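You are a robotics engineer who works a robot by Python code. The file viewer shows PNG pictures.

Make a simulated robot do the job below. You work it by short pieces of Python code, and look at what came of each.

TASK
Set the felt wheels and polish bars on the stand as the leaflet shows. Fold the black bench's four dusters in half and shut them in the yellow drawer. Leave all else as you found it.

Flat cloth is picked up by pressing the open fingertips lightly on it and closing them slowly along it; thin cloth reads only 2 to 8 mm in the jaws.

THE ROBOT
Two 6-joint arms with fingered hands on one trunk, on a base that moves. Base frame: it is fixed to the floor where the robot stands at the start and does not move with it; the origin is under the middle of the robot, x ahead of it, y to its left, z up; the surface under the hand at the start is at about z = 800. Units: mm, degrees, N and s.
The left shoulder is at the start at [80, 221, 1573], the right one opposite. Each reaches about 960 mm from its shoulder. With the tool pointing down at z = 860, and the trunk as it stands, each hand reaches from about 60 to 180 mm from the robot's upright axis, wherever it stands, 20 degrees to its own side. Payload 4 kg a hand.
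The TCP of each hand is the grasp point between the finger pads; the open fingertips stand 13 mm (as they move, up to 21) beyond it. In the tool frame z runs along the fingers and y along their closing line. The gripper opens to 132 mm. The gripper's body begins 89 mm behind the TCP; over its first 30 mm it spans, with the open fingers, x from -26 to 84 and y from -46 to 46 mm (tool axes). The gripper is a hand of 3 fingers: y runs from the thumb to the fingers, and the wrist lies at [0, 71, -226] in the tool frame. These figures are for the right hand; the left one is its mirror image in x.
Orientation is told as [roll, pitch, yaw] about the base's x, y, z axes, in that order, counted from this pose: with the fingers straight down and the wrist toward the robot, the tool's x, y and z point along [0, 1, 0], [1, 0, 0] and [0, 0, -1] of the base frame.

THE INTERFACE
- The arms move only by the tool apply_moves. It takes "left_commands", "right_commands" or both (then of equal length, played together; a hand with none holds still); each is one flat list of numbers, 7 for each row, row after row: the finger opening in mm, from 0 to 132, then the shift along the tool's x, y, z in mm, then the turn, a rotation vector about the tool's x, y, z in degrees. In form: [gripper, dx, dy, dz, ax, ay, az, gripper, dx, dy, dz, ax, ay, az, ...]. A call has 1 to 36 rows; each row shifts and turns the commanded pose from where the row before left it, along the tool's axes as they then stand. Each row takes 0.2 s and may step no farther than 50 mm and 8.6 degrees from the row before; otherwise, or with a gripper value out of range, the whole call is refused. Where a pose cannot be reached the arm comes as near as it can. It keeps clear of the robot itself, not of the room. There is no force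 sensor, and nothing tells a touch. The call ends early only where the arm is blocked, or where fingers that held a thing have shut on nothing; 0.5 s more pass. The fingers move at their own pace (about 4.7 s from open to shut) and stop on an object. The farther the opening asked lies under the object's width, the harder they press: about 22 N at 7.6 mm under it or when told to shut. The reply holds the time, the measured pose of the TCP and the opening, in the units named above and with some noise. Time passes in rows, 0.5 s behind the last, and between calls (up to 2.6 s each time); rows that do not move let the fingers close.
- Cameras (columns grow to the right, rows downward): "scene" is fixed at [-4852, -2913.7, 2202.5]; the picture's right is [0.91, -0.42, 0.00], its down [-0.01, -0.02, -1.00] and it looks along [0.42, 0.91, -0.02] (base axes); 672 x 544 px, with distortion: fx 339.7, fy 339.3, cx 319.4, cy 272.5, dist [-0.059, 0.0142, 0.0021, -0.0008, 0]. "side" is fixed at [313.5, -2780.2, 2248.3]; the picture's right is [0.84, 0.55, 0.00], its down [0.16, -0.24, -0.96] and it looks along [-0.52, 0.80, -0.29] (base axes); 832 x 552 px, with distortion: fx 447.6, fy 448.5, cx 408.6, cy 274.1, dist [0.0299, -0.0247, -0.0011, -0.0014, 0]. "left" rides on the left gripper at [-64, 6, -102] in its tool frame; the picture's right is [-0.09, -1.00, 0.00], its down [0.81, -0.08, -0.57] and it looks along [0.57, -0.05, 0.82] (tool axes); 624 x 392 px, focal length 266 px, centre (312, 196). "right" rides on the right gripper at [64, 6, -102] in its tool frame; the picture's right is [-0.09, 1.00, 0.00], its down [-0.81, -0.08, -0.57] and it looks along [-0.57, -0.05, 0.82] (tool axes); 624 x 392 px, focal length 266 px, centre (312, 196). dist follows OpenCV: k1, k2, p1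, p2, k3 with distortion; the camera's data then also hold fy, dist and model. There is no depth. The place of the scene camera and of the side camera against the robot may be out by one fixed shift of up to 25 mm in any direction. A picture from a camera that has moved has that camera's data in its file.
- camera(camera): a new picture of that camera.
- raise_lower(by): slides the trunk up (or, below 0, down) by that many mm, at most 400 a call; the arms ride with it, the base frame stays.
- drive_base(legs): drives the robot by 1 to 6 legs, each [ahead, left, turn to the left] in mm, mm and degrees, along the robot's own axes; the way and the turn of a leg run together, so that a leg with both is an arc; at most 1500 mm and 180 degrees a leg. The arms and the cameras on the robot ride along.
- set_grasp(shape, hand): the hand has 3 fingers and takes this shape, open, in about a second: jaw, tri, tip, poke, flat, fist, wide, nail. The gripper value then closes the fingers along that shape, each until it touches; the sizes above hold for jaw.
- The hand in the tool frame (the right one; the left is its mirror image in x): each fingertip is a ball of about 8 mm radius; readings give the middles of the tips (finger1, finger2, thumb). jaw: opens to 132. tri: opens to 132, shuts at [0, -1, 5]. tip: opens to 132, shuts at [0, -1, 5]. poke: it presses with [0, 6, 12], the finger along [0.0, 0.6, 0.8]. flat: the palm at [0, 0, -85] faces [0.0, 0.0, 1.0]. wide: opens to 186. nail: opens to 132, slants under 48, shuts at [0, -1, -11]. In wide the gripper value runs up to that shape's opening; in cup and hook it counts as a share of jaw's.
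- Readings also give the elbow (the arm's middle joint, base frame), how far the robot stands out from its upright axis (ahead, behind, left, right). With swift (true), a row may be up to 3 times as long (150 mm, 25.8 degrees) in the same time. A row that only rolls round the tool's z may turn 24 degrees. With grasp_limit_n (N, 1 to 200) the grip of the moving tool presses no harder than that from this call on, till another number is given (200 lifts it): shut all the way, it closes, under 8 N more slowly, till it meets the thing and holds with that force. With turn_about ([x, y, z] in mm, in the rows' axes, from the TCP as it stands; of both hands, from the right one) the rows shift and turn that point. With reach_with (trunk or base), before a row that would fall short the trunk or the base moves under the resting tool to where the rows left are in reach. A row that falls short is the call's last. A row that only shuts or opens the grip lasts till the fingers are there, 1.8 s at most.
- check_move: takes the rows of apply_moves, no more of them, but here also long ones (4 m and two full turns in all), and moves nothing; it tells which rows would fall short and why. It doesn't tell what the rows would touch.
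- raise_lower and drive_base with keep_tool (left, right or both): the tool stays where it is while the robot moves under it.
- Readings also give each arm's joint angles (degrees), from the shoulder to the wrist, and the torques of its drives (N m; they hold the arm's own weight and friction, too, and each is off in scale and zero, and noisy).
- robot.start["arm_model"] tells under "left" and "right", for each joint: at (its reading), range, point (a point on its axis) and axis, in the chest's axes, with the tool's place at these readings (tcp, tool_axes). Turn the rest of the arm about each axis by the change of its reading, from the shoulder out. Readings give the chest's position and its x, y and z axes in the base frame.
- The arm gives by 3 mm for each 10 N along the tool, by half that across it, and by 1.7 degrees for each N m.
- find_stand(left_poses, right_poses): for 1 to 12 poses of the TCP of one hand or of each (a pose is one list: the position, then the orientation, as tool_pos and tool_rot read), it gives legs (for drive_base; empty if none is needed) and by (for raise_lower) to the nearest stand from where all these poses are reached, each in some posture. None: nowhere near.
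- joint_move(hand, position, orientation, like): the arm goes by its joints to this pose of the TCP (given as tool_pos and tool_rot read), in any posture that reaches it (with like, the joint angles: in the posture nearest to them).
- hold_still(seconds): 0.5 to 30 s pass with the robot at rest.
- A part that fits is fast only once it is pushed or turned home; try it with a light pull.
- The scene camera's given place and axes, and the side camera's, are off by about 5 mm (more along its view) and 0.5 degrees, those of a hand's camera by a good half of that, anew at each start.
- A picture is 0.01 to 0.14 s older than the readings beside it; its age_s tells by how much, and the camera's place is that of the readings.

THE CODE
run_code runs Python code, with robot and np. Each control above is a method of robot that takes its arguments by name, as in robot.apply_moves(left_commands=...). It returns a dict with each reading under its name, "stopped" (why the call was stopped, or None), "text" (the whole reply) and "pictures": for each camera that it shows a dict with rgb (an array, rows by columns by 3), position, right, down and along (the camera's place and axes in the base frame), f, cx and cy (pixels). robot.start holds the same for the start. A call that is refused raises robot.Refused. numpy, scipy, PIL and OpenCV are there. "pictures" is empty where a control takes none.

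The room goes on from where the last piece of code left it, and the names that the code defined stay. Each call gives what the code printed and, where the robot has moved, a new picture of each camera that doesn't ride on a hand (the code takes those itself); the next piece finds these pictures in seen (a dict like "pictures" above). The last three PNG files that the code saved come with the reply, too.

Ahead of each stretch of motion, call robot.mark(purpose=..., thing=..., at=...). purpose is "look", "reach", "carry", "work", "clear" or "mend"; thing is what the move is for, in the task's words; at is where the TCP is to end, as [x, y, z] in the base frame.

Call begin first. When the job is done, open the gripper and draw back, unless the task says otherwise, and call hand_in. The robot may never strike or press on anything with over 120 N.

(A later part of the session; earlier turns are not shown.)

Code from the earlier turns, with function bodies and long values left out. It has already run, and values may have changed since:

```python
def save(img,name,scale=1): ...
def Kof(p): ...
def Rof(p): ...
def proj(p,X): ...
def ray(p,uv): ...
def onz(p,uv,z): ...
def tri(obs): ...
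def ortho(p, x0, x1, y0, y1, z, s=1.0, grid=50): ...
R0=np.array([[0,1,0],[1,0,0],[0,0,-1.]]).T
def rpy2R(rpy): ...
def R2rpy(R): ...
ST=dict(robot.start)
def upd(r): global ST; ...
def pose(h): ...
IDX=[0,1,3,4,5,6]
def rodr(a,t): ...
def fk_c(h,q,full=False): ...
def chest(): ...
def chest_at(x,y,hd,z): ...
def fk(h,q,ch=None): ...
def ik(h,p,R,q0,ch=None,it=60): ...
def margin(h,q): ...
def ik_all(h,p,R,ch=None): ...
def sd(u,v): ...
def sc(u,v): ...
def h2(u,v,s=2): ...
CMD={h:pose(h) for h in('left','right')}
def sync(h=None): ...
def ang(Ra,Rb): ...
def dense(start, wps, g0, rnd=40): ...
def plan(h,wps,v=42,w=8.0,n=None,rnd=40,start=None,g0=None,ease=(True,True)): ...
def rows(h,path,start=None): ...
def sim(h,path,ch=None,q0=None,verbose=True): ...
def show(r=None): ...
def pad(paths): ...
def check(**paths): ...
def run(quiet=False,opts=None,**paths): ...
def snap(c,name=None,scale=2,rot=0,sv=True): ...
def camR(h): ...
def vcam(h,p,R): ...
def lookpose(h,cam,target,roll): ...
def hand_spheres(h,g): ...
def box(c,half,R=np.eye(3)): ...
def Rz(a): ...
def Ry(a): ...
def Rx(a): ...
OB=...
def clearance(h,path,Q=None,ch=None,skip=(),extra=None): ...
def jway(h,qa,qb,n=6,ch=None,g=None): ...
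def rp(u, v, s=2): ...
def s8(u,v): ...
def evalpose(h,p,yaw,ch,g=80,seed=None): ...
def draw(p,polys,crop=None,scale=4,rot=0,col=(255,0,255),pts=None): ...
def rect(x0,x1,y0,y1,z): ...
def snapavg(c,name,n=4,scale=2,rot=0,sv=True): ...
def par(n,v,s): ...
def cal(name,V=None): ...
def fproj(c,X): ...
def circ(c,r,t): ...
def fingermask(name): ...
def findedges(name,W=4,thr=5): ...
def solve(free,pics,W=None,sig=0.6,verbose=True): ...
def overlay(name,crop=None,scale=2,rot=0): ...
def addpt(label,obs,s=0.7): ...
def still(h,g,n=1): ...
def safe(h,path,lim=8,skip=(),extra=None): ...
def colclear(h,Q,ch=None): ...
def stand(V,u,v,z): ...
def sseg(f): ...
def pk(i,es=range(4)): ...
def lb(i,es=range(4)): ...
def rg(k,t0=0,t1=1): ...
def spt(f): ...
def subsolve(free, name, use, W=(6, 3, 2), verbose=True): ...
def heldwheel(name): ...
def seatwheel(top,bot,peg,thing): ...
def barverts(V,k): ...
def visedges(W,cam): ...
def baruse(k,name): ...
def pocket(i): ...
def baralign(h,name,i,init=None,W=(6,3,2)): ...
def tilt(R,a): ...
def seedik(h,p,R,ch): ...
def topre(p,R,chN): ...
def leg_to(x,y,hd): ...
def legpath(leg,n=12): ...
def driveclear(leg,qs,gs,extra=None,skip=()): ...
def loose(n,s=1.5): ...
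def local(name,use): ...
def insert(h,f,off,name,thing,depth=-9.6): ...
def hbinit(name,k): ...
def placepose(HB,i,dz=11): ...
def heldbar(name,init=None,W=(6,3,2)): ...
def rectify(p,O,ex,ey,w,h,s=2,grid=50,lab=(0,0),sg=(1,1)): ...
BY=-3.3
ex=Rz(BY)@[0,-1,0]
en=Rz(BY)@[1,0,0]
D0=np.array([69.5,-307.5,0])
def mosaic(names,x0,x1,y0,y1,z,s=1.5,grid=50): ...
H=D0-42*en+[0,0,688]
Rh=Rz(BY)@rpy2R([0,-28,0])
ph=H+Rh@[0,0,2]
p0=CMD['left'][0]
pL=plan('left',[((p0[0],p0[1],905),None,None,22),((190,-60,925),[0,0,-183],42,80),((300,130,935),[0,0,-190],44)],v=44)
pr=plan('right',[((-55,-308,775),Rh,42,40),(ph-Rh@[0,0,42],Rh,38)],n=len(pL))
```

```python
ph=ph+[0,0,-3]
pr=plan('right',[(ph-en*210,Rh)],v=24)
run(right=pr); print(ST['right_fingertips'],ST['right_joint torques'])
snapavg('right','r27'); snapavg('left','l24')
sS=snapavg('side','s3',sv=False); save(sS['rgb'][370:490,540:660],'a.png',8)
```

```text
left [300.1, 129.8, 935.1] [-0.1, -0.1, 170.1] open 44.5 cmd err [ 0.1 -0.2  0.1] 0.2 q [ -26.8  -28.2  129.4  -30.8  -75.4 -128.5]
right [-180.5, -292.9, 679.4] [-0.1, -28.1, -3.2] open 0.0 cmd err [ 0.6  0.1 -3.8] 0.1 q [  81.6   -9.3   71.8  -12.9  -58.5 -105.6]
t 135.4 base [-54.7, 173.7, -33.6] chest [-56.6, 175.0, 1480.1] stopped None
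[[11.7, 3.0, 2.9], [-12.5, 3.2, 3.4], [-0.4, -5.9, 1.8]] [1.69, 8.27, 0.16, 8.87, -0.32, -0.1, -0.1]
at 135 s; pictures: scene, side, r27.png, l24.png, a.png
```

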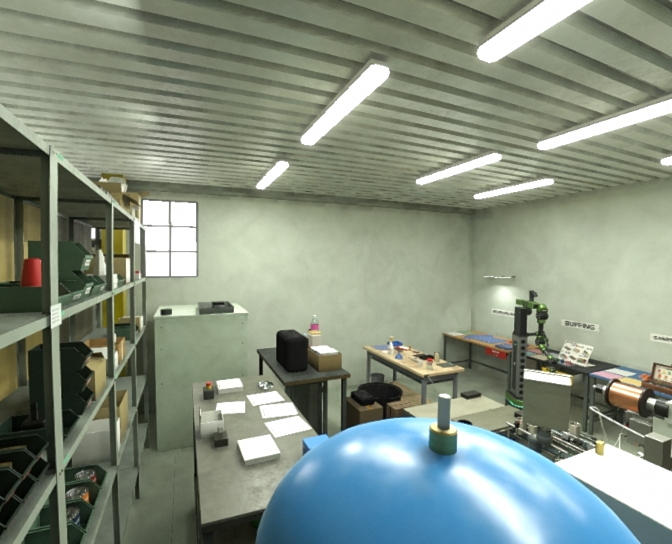

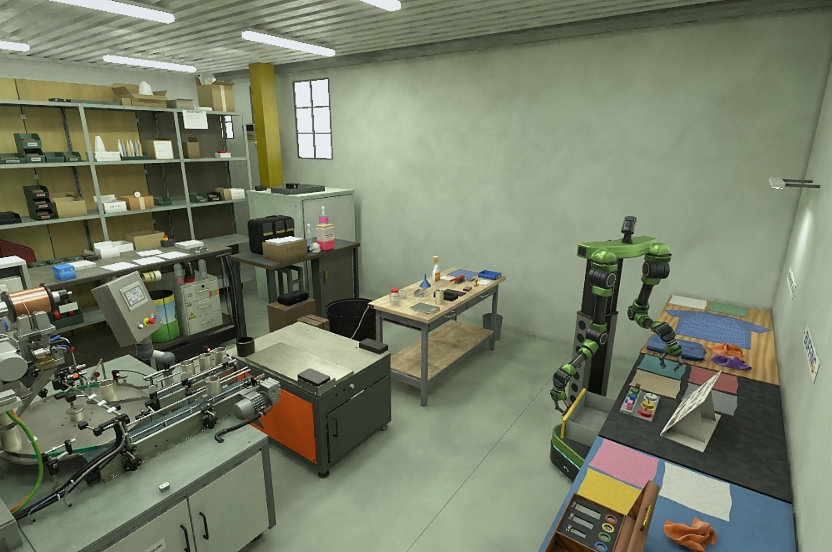

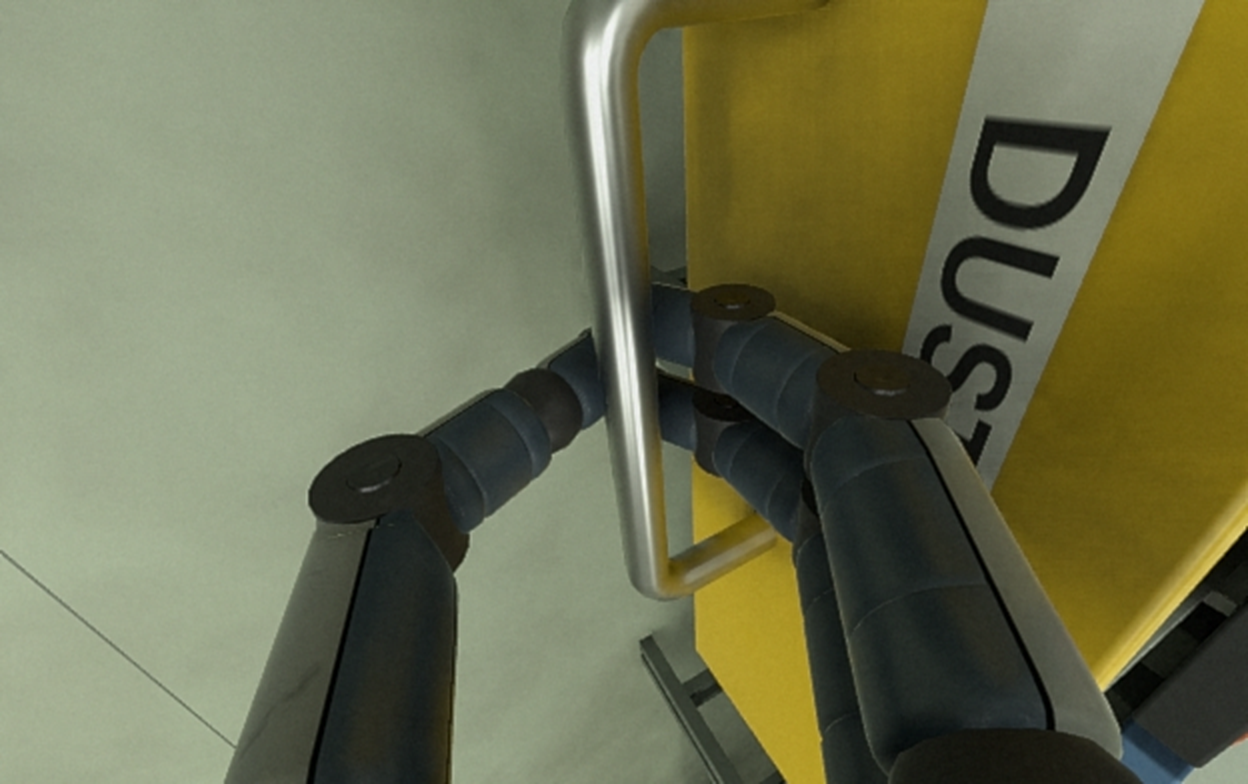

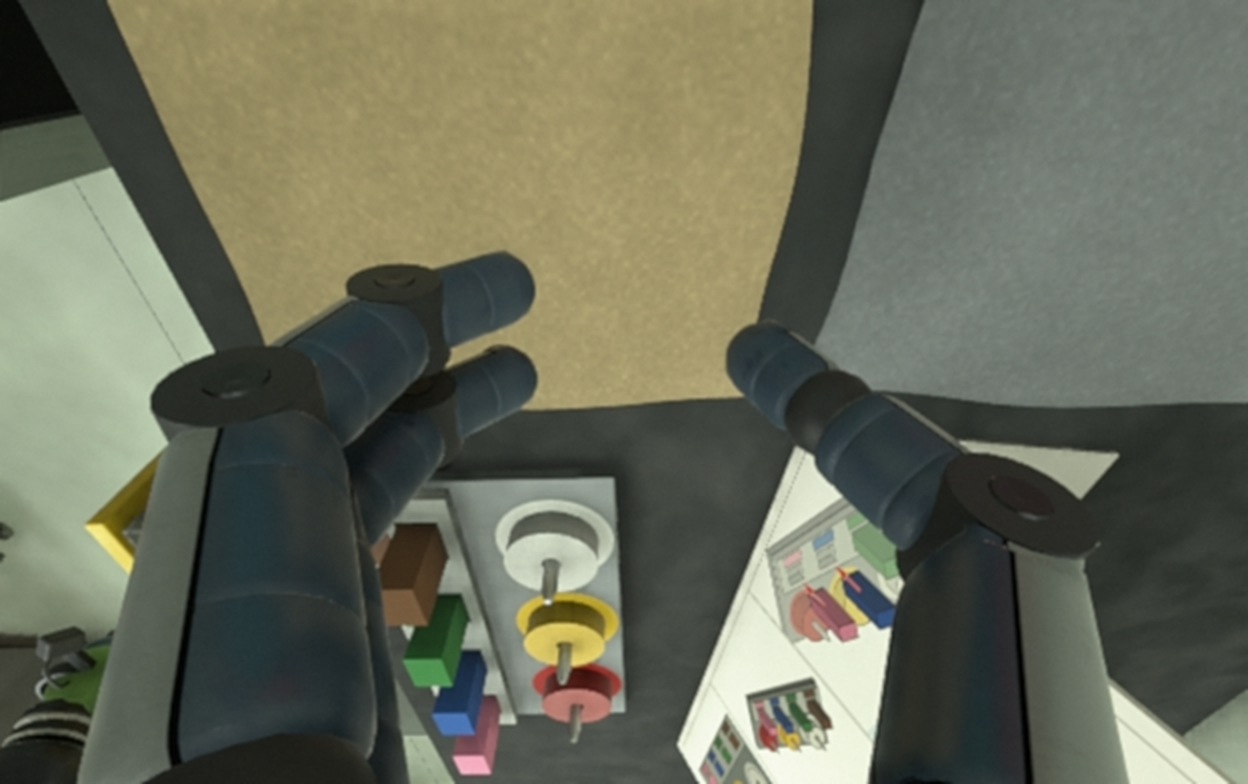

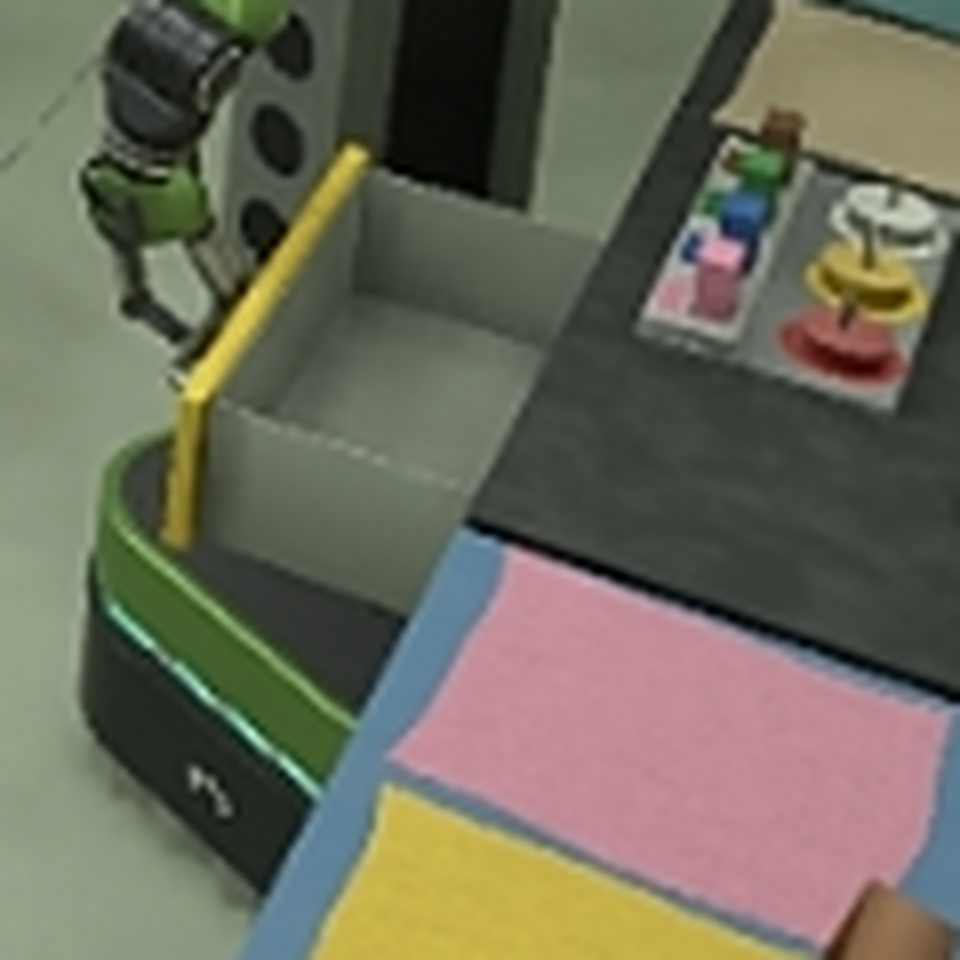

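```python
s=210
while s<350:
    s+=20
    run(right=plan('right',[(ph-en*s,Rh)],v=10,ease=(False,False)),quiet=True)
    lag=(pose('right')[0]-CMD['right'][0])@en; print(s,round(lag,1),ST['right_joint torques'][0],ST['right_opening'],ST['right_joint angles'][0])
    if lag>3.5: break
show(); snapavg('right','r28')
sS=snapavg('side','s4',sv=False); save(sS['rgb'][370:490,520:660],'a.png',8)
```

```text
230 1.2 1.61 0.0 85.4
250 1.2 1.48 0.0 89.1
270 0.9 1.52 0.0 92.5
290 1.3 1.43 0.0 95.7
310 1.0 1.22 0.0 98.6
330 1.3 1.67 0.0 101.3
350 13.2 8.6 0.0 103.0
left [301.7, 129.0, 934.6] [-0.1, -0.1, 170.2] open 44.5 cmd err [ 1.7 -1.  -0.4] 0.2 q [ -27.   -28.2  129.5  -30.9  -75.5 -128.3]
right [-307.7, -284.4, 675.9] [0.3, -28.2, -3.5] open 0.0 cmd err [13.2  0.6 -7.3] 0.3 q [ 103.     2.2   59.   -10.6  -53.7 -127.4]
t 141.9 base [-54.3, 173.6, -33.6] chest [-53.3, 173.3, 1480.0] stopped None
at 142 s; pictures: scene, side, r28.png, a.png
```

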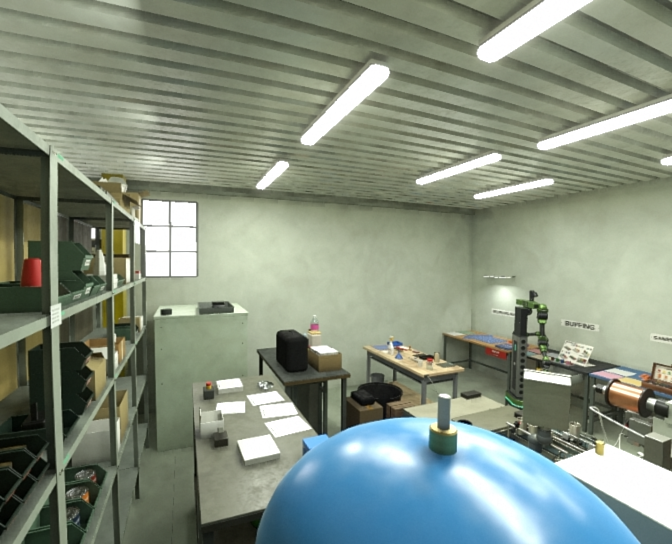

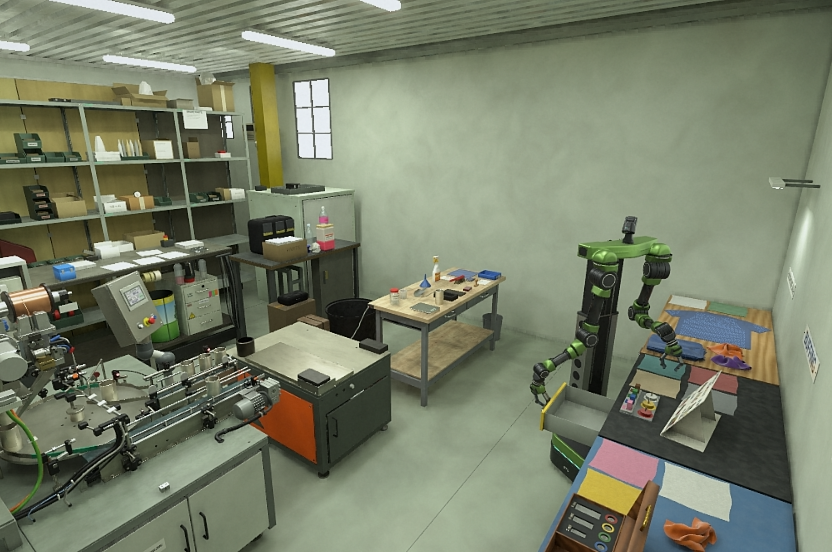

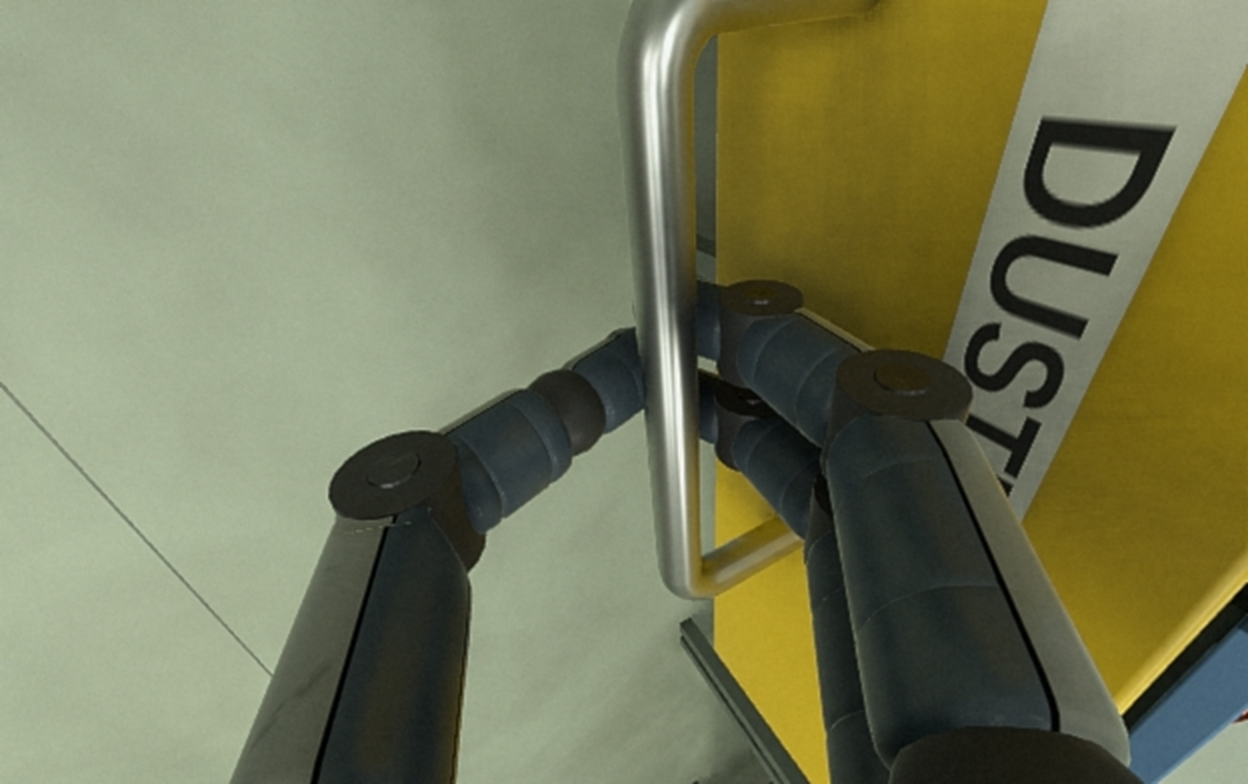

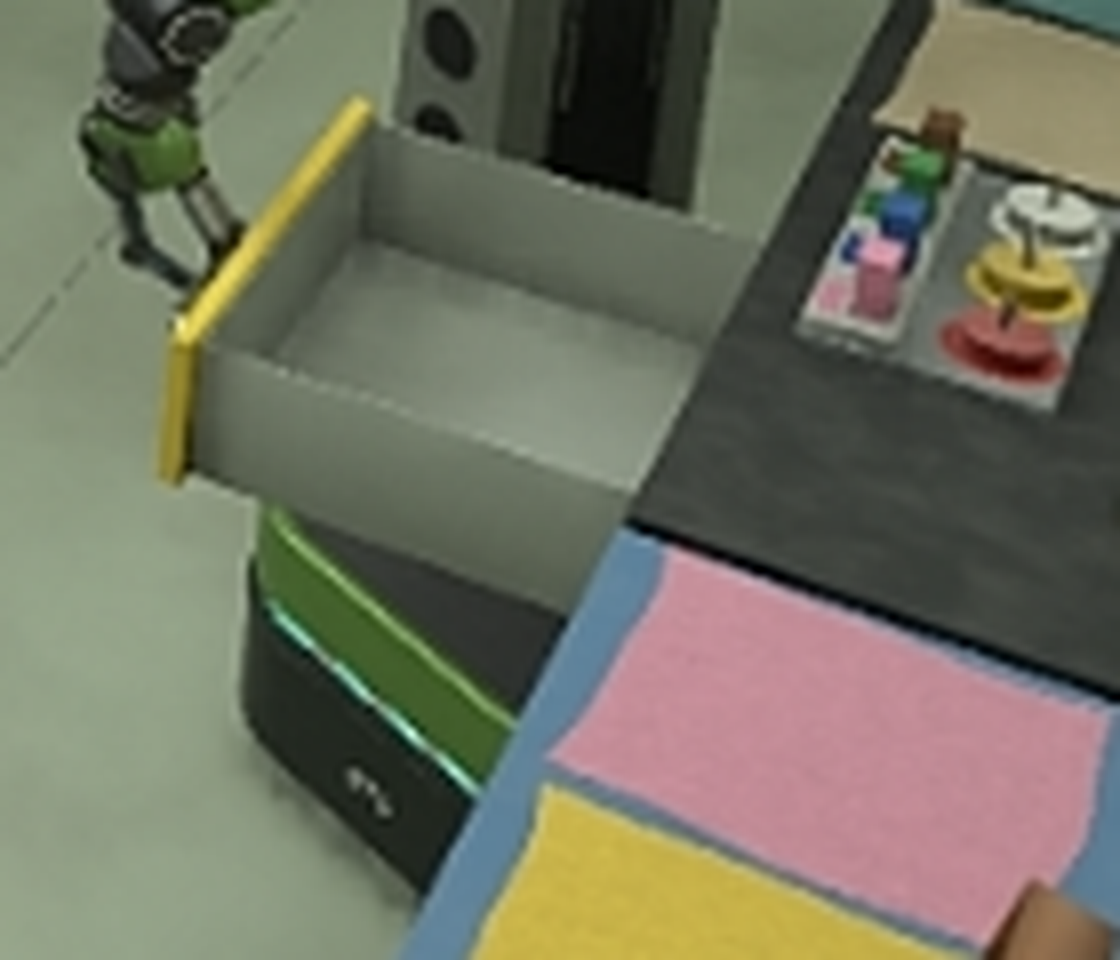

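```python
OPEN=330; pe=ph-en*(OPEN-1)
robot.mark(purpose='clear',thing='yellow drawer handle',at=(pe-Rh@[0,0,60]).tolist())
run(right=plan('right',[(pe,Rh)],v=14),quiet=True)
run(right=still('right',36),quiet=True)
F0=D0-en*OPEN
OB['dfront']=box(F0+en*8+[0,0,707],(8,204,61),Rz(BY))
OB['dL']=box(F0+en*180-ex*194+[0,0,706],(165,3,52),Rz(BY)); OB['dR']=box(F0+en*180+ex*194+[0,0,706],(165,3,52),Rz(BY)); OB['dfloor']=box(F0+en*180+[0,0,654],(165,194,3),Rz(BY))
OB['handle']=box(F0-en*42+[0,0,688],(5.5,75,5.5),Rz(BY))
mid=(np.array([-190,-340,905.]),rpy2R([0,-8,45]))
pr=plan('right',[(pe-Rh@[0,0,55],Rh,None,20),((-325,-300,830),[0,-22,8],None,60),mid+(44,)],v=44)
if safe('right',pr,lim=3):
    run(right=pr); snapavg('right','r29')
```

```text
right rows 10 err 0.0 margin 3.5 jump 9.7 q [  66.9  -17.5  118.3  -18.2  -74.4 -144.7]
{'handle': (12, 0, 7), 'dfront': (16, 0, 0), 'dfloor': (57, 0, 0)}
left [300.1, 130.0, 935.2] [0.0, 0.0, 170.1] open 44.5 cmd err [0.1 0.  0.2] 0.1 q [ -26.9  -28.1  129.3  -30.9  -75.5 -128.4]
right [-190.1, -339.8, 905.0] [0.1, -8.0, 45.0] open 42.2 cmd err [-0.1  0.2  0. ] 0.1 q [  67.2  -17.6  118.5  -18.1  -74.3 -145.1]
t 147.4 base [-54.7, 173.7, -33.6] chest [-56.7, 176.3, 1480.1] stopped None
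at 147 s; pictures: scene, side, r29.png
```

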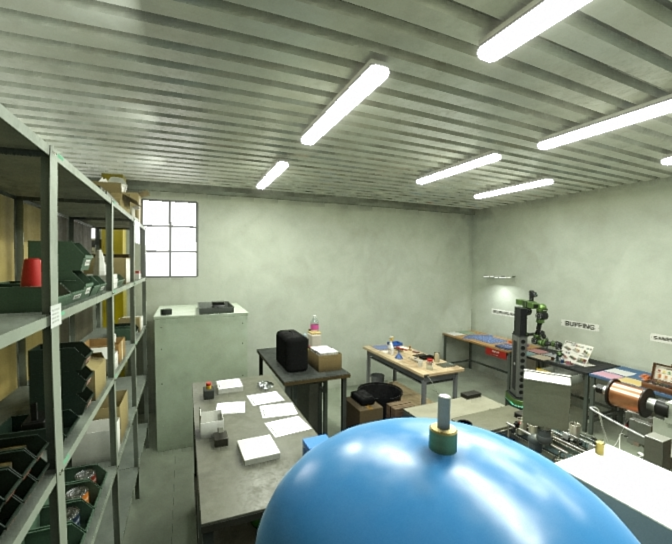

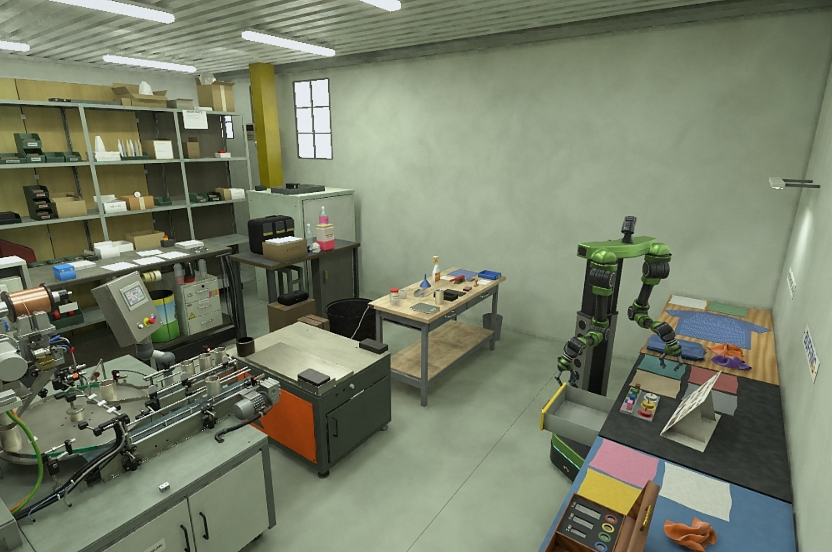

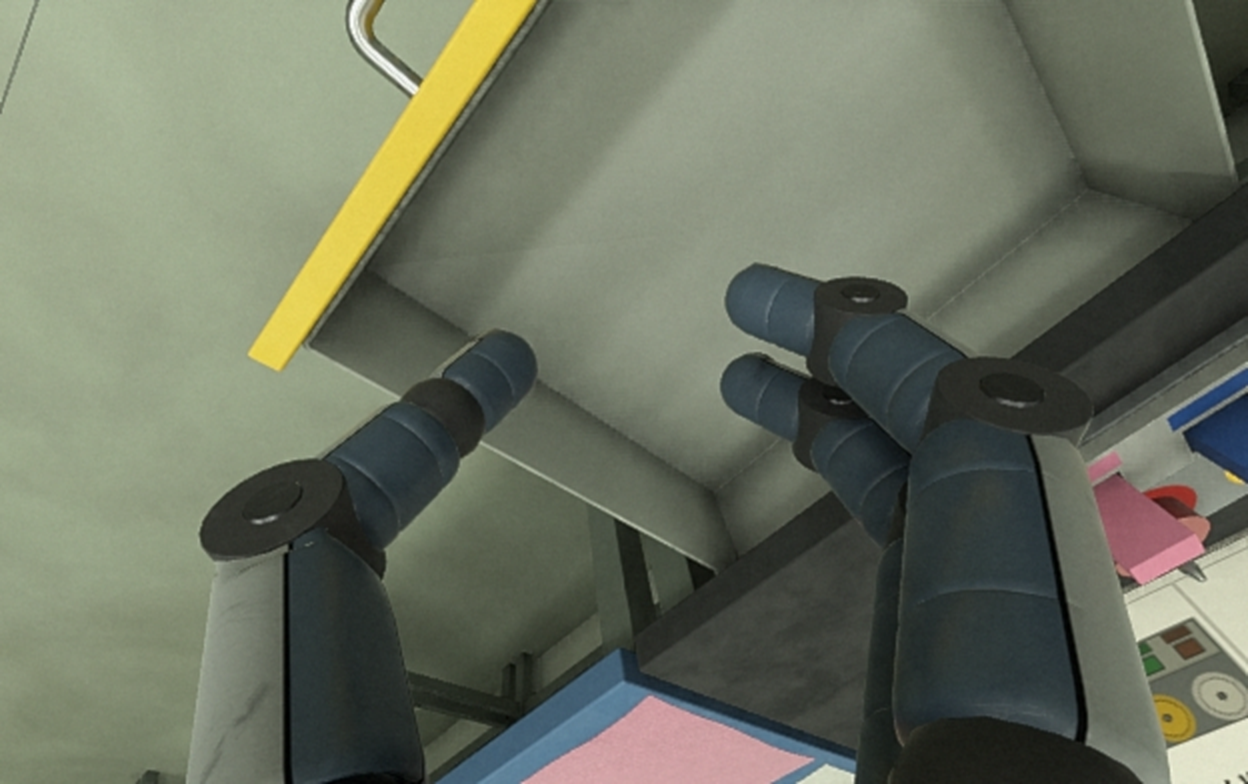

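```python
c=cal('r29')
def dco(X): d=np.array(X)-D0; return np.round([d@en,-(d@ex),X[2]],1)   # (into bench from shut front, left, z)
for n,uv,zs in [('floor BL',(1086,189),(650,655,660)),('floor BR',(717,490),(650,655,660)),('floor FR',(372,270),(650,655,660)),('wall FR',(308,346),(745,755,765)),('wall R',(716,573),(745,755,765)),('wall L',(1236,178),(745,755,765)),('wall L2',(1188,0),(745,755,765)),('front o',(248,354),(765,770)),('front i',(279,371),(765,770))]:
    print(n,[dco(onz(c,h2(*uv),z)) for z in zs])
```

```text
floor BL [array([ 43.5, 187.5, 650. ]), array([ 38.5, 184.7, 655. ]), array([ 33.5, 181.9, 660. ])]
floor BR [array([  44.6, -183.6,  650. ]), array([  39.6, -181.2,  655. ]), array([  34.6, -178.8,  660. ])]
floor FR [array([-307.4, -186.9,  650. ]), array([-307.4, -184.5,  655. ]), array([-307.5, -182. ,  660. ])]
wall FR [array([-312.2, -196.5,  745. ]), array([-312.2, -189.4,  755. ]), array([-312.1, -182.2,  765. ])]
wall R [array([  20.6, -200.6,  745. ]), array([   7.9, -193.3,  755. ]), array([  -4.8, -186. ,  765. ])]
wall L [array([ 14.3, 199.6, 745. ]), array([  1.8, 191.5, 755. ]), array([-10.7, 183.4, 765. ])]
wall L2 [array([-102.4,  199.2,  745. ]), array([-110.5,  191.1,  755. ]), array([-118.5,  183.1,  765. ])]
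front o [array([-330.8, -202.6,  765. ]), array([-330.4, -198.6,  770. ])]
front i [array([-316.2, -203.2,  765. ]), array([-316.1, -199.2,  770. ])]
at 147 s; pictures: none, as the robot has not moved
```

```python
OB['dL']=box(F0+en*195-ex*188+[0,0,705],(178,2,55),Rz(BY)); OB['dR']=box(F0+en*195+ex*188+[0,0,705],(178,2,55),Rz(BY)); OB['dfloor']=box(F0+en*195+[0,0,648],(178,188,3),Rz(BY))
OB['dfront']=box(F0+en*10+[0,0,705.5],(10,204,60),Rz(BY))
HS=90
def pinchposes(cen,a,z,dy=4,pitch=-1.0):
    o={}
    for h,s in(('left',1),('right',-1)):
        o[h]=(np.array([cen[0],cen[1],z])+Rz(a)@[0,s*HS,0],Rz(a+180+s*dy)@Ry(-pitch)@R0)
    return o
cen=np.array([239.3,143.]);a=-3.1
bp=cen-430*(Rz(a)@[1,0,0])[:2]; chN=chest_at(*bp,a,1480); print(bp)
PP=pinchposes(cen,a,935)
for h in PP: print(h,(PP[h][1]@[12,30,5])[2],(PP[h][1]@[0,-30,4])[2])
pre={h:topre(*PP[h],chN) for h in PP}
for h in pre: print(h,pre[h][0],R2rpy(pre[h][1]))
q0=np.array(ST['right_joint angles']); q1,e=seedik('right',*pre['right'],chest()); print(q1,e)
pr=plan('right',jway('right',q0,q1,5)+[pre['right']+(44,)],v=46,w=8.4); pL=plan('left',[pre['left']+(44,)],n=len(pr))
Qr=sim('right',pr);Ql=sim('left',pL); print(clearance('right',pr,Qr),clearance('left',pL,Ql),colclear('right',Qr).min())
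t=robot.check_move(left_commands=rows('left',pL),right_commands=rows('right',pr))['text']; print(t)
lg=leg_to(*bp,a); print(lg,np.array(legpath(lg,4)),driveclear(lg,dict(left=Ql[-1],right=Qr[-1]),dict(left=44,right=44)))
```

```text
[-190.1  166.3]
left -5.522810668900461 -3.4758185875070593
right -5.522810668900462 -3.4758185875070597
left [351.1  13.4 934.9] [ -0.    1.  150.4]
right [ 251.4 -136.5  934.9] [ -0.    1.  142.4]
[ -26.   -10.6    0.   116.   -20.4  -69.7 -149. ] 0.006264227348043643
right rows 14 err 0.0 margin 23.0 jump 7.5 q [ -26.   -10.6  116.   -20.4  -69.7 -149. ]
left rows 14 err 0.0 margin 18.3 jump 1.6 q [ -26.3  -10.5  115.9  -20.6  -69.9 -148.8]
{'pS': (49, 8, 7), 'blS': (50, 9, 7)} {} 98.8122294209922
every row is in reach
left fingertips at the last pose, as now bent (base frame): [[331.0, 38.0, 929.0], [320.0, 16.0, 929.0], [377.0, -2.0, 932.0]]
right fingertips at the last pose, as now bent (base frame): [[220.0, -127.0, 928.0], [236.0, -109.0, 928.0], [276.0, -155.0, 931.0]]
[-127.64491004282458, -50.27654746372001, 30.5] [[ -54.7  173.7  -33.6]
 [ -88.6  178.6  -26. ]
 [-122.9  179.   -18.4]
 [-156.9  174.9  -10.7]
 [-190.1  166.3   -3.1]] {}
at 147 s; pictures: scene, side
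```

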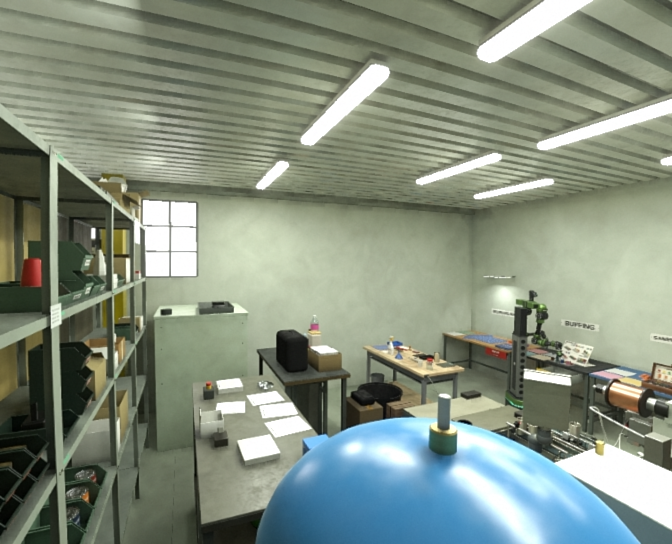

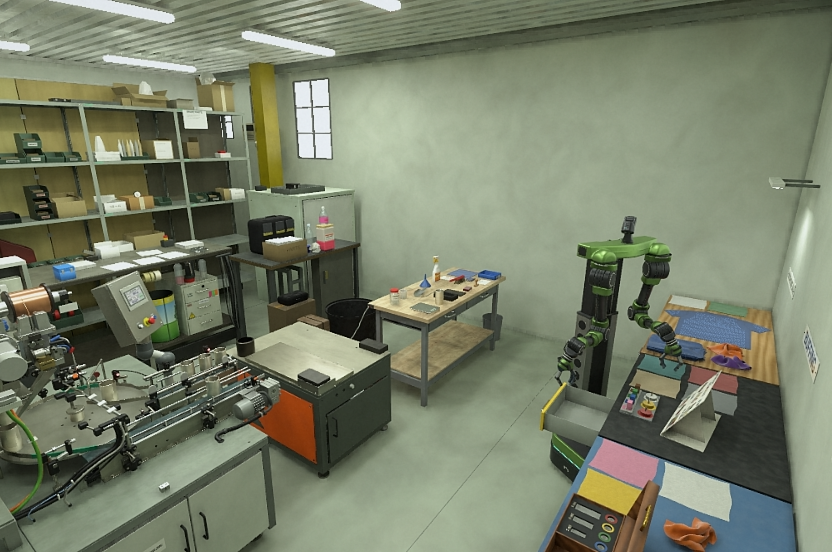

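```python
def pinchposes(cen,a,z,dy=4,pitch=1.0,hs=None):
    o={}
    for h,s in(('left',1),('right',-1)):
        o[h]=(np.array([cen[0],cen[1],z])+Rz(a)@[0,s*(hs or HS),0],Rz(a)@Ry(pitch)@Rz(180+s*dy)@R0)
    return o
PP=pinchposes(cen,a,935)
for h in PP: print(h,(PP[h][1]@[12,30,5])[2],(PP[h][1]@[0,-30,4])[2])
pre={h:topre(*PP[h],chN) for h in PP}
q1,e=seedik('right',*pre['right'],chest())
pr=plan('right',jway('right',q0,q1,5)+[pre['right']+(44,)],v=46,w=8.4); pL=plan('left',[pre['left']+(44,)],n=len(pr))
robot.mark(purpose='reach',thing='tan duster',at=[234,53,814])
run(left=pL,right=pr,quiet=True); snapavg('right','r30',sv=False)
upd(robot.drive_base(legs=[leg_to(*bp,a)])); sync(); show(); print(ST['stands out'])
snapavg('right','r31'); snapavg('left','l25')
save(mosaic(['r31','l25'],50,750,-50,600,802),'b.png')
```

```text
left -4.491550698188211 -4.52168757819628
right -4.4623326582342715 -4.52168757819628
left [239.5, 241.1, 933.7] [0.0, -1.2, -178.5] open 44.5 cmd err [0. 0. 0.] 0.0 q [ -25.7   -9.5  115.5  -19.1  -71.9 -150. ]
right [231.4, 62.0, 934.3] [-0.1, -1.2, 173.6] open 42.2 cmd err [0. 0. 0.] 0.0 q [ -25.5   -9.7  115.7  -18.8  -71.9 -150.2]
t 153.2 base [-196.9, 167.9, -2.3] chest [-192.4, 170.4, 1480.1] stopped None
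[500.0, 290.0, 320.0, 320.0]
at 153 s; pictures: scene, side, r31.png, l25.png, b.png
```

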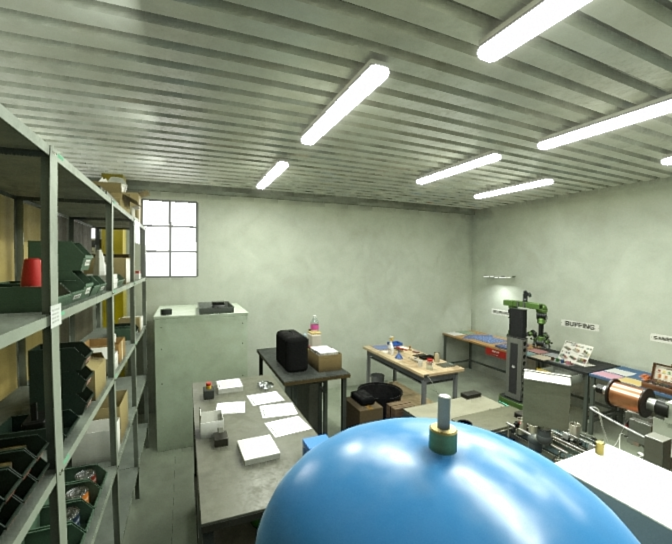

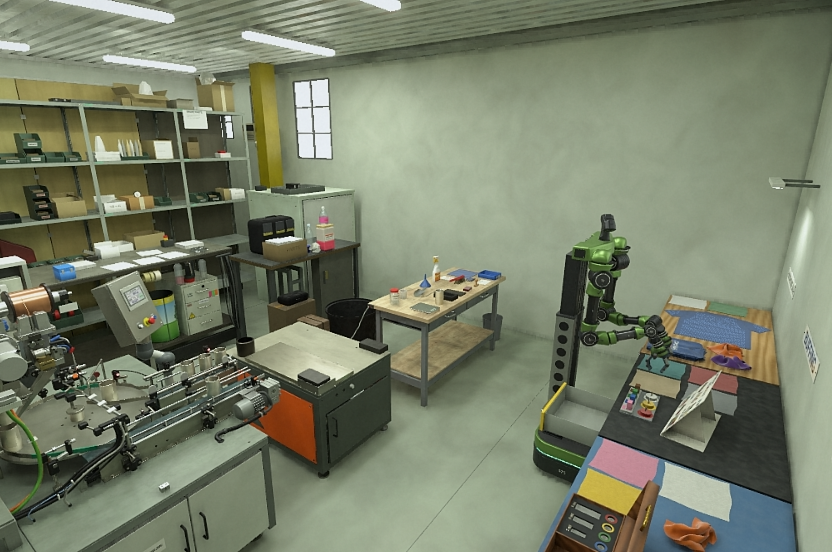

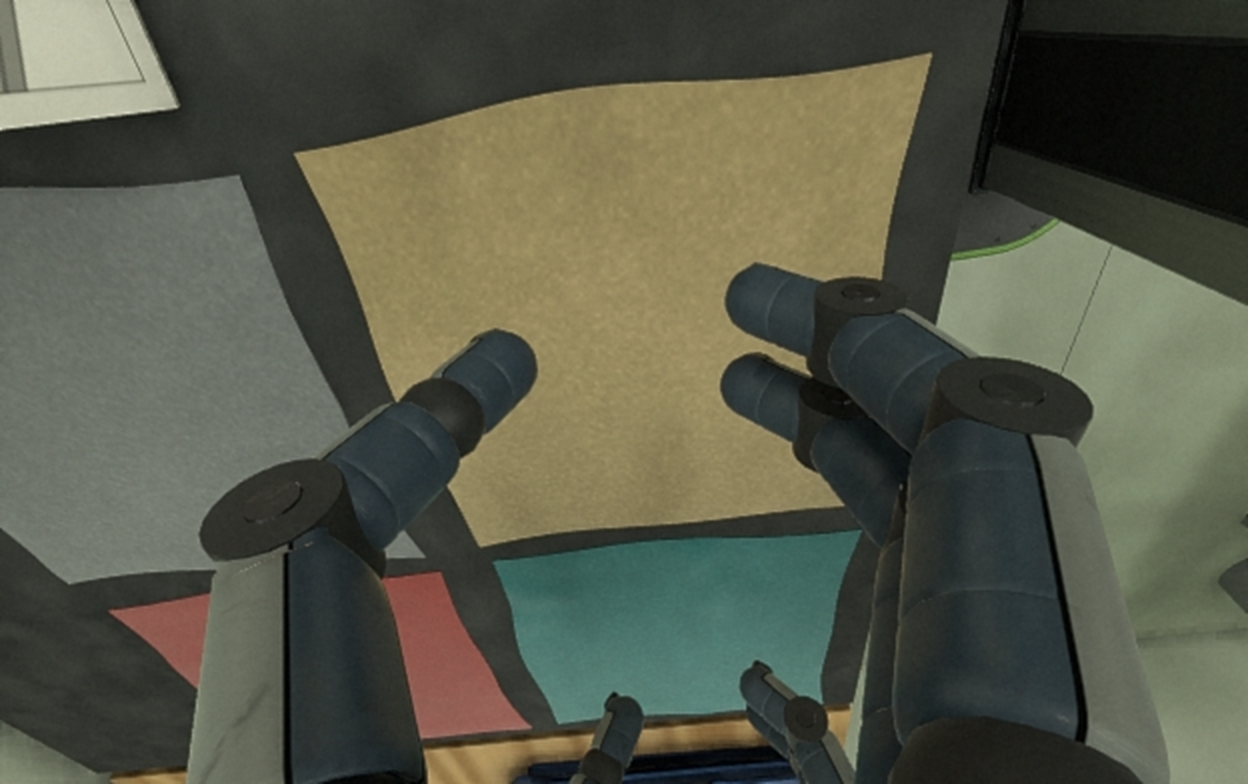

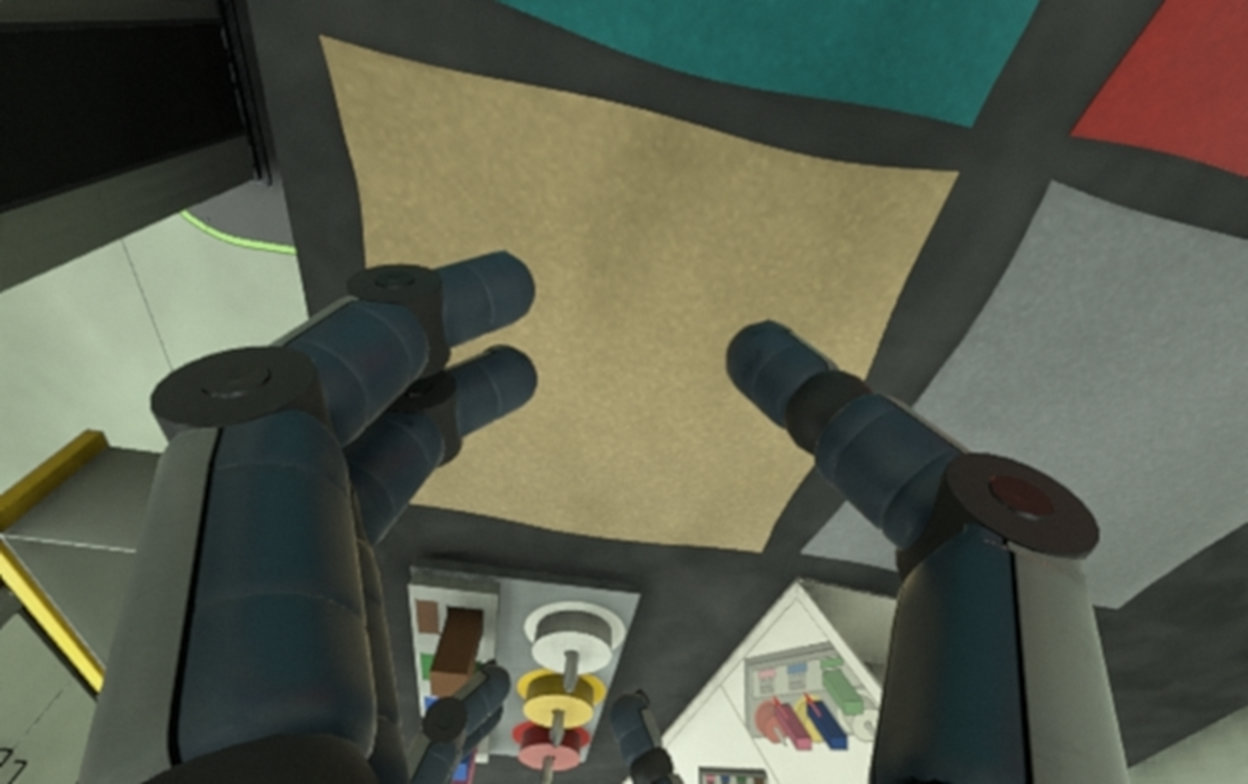

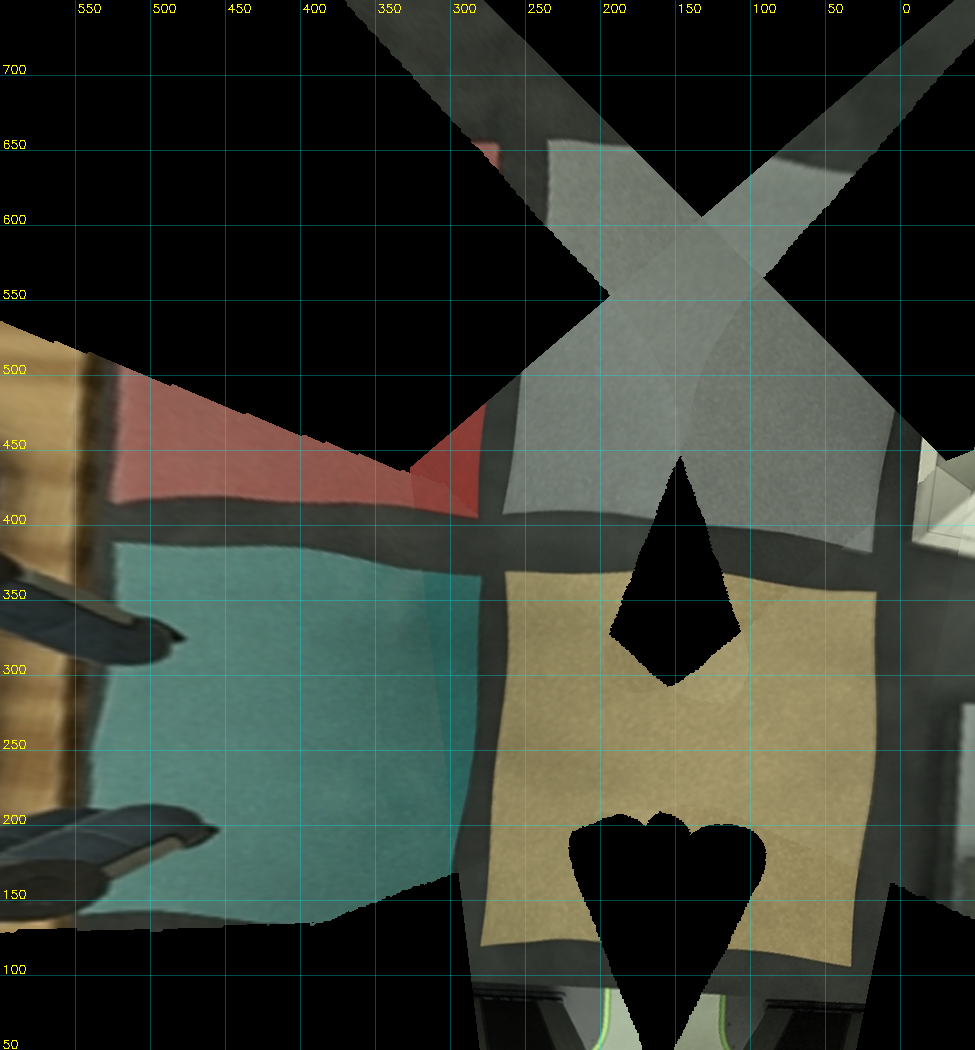

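```python
def both(wps,v=42,w=8.0,ease=(True,True),n=None):
    a_={h:plan(h,wps[h],v=v,w=w,ease=ease,n=n) for h in wps}; n=max(len(p) for p in a_.values())
    return {h:plan(h,wps[h],v=v,w=w,ease=ease,n=n) for h in wps}
def tipsz(h):
    p,R=pose(h); return (np.array(ST[h+'_fingertips'])@R.T+p)[:,2]-8
def rep():
    for h in('left','right'): print(h,'z %.1f'%pose(h)[0][2],'err',pose(h)[0]-CMD[h][0],'open',ST[h+'_opening'],'tips',ST[h+'_fingertips'],'bottoms',tipsz(h),'tq',ST[h+'_joint torques'][1:4:2])
cen=np.array([239.7,144.]);a=-3.5
PP=pinchposes(cen,a,819)
run(quiet=True,**both({h:[(PP[h][0]+[0,0,40],PP[h][1],46,20),PP[h]+(46,)] for h in PP},v=36)); rep()
robot.mark(purpose='work',thing='tan duster',at=[234,54,813])
run(quiet=True,**both({h:[(PP[h][0]-[0,0,5.5],PP[h][1],46)] for h in PP},v=3)); rep()
snapavg('right','r32'); snapavg('left','l26')
```

```text
left z 819.9 err [-1.4 -0.1  0.9] open 47.2 tips [[-12.5, 30.8, 5.3], [12.2, 31.2, 4.6], [0.2, -31.7, 2.2]] bottoms [807.  807.8 809.3] tq [6.25, 6.58]
right z 820.0 err [-1.3  0.9  1. ] open 44.5 tips [[12.1, 31.0, 5.9], [-12.9, 31.3, 6.3], [-0.5, -31.4, 3.7]] bottoms [806.6 806.2 807.8] tq [6.26, 6.76]
left z 815.1 err [-1.2 -0.3  1.6] open 46.1 tips [[-12.5, 30.8, 5.3], [12.2, 31.2, 4.6], [-0.2, -31.0, 3.8]] bottoms [802.2 803.  802.9] tq [5.73, 6.17]
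right z 815.1 err [-1.   0.6  1.6] open 44.7 tips [[12.1, 31.0, 5.9], [-12.9, 31.3, 6.3], [-0.5, -31.4, 3.7]] bottoms [801.7 801.3 802.9] tq [6.04, 5.92]
at 157 s; pictures: scene, side, r32.png, l26.png
```

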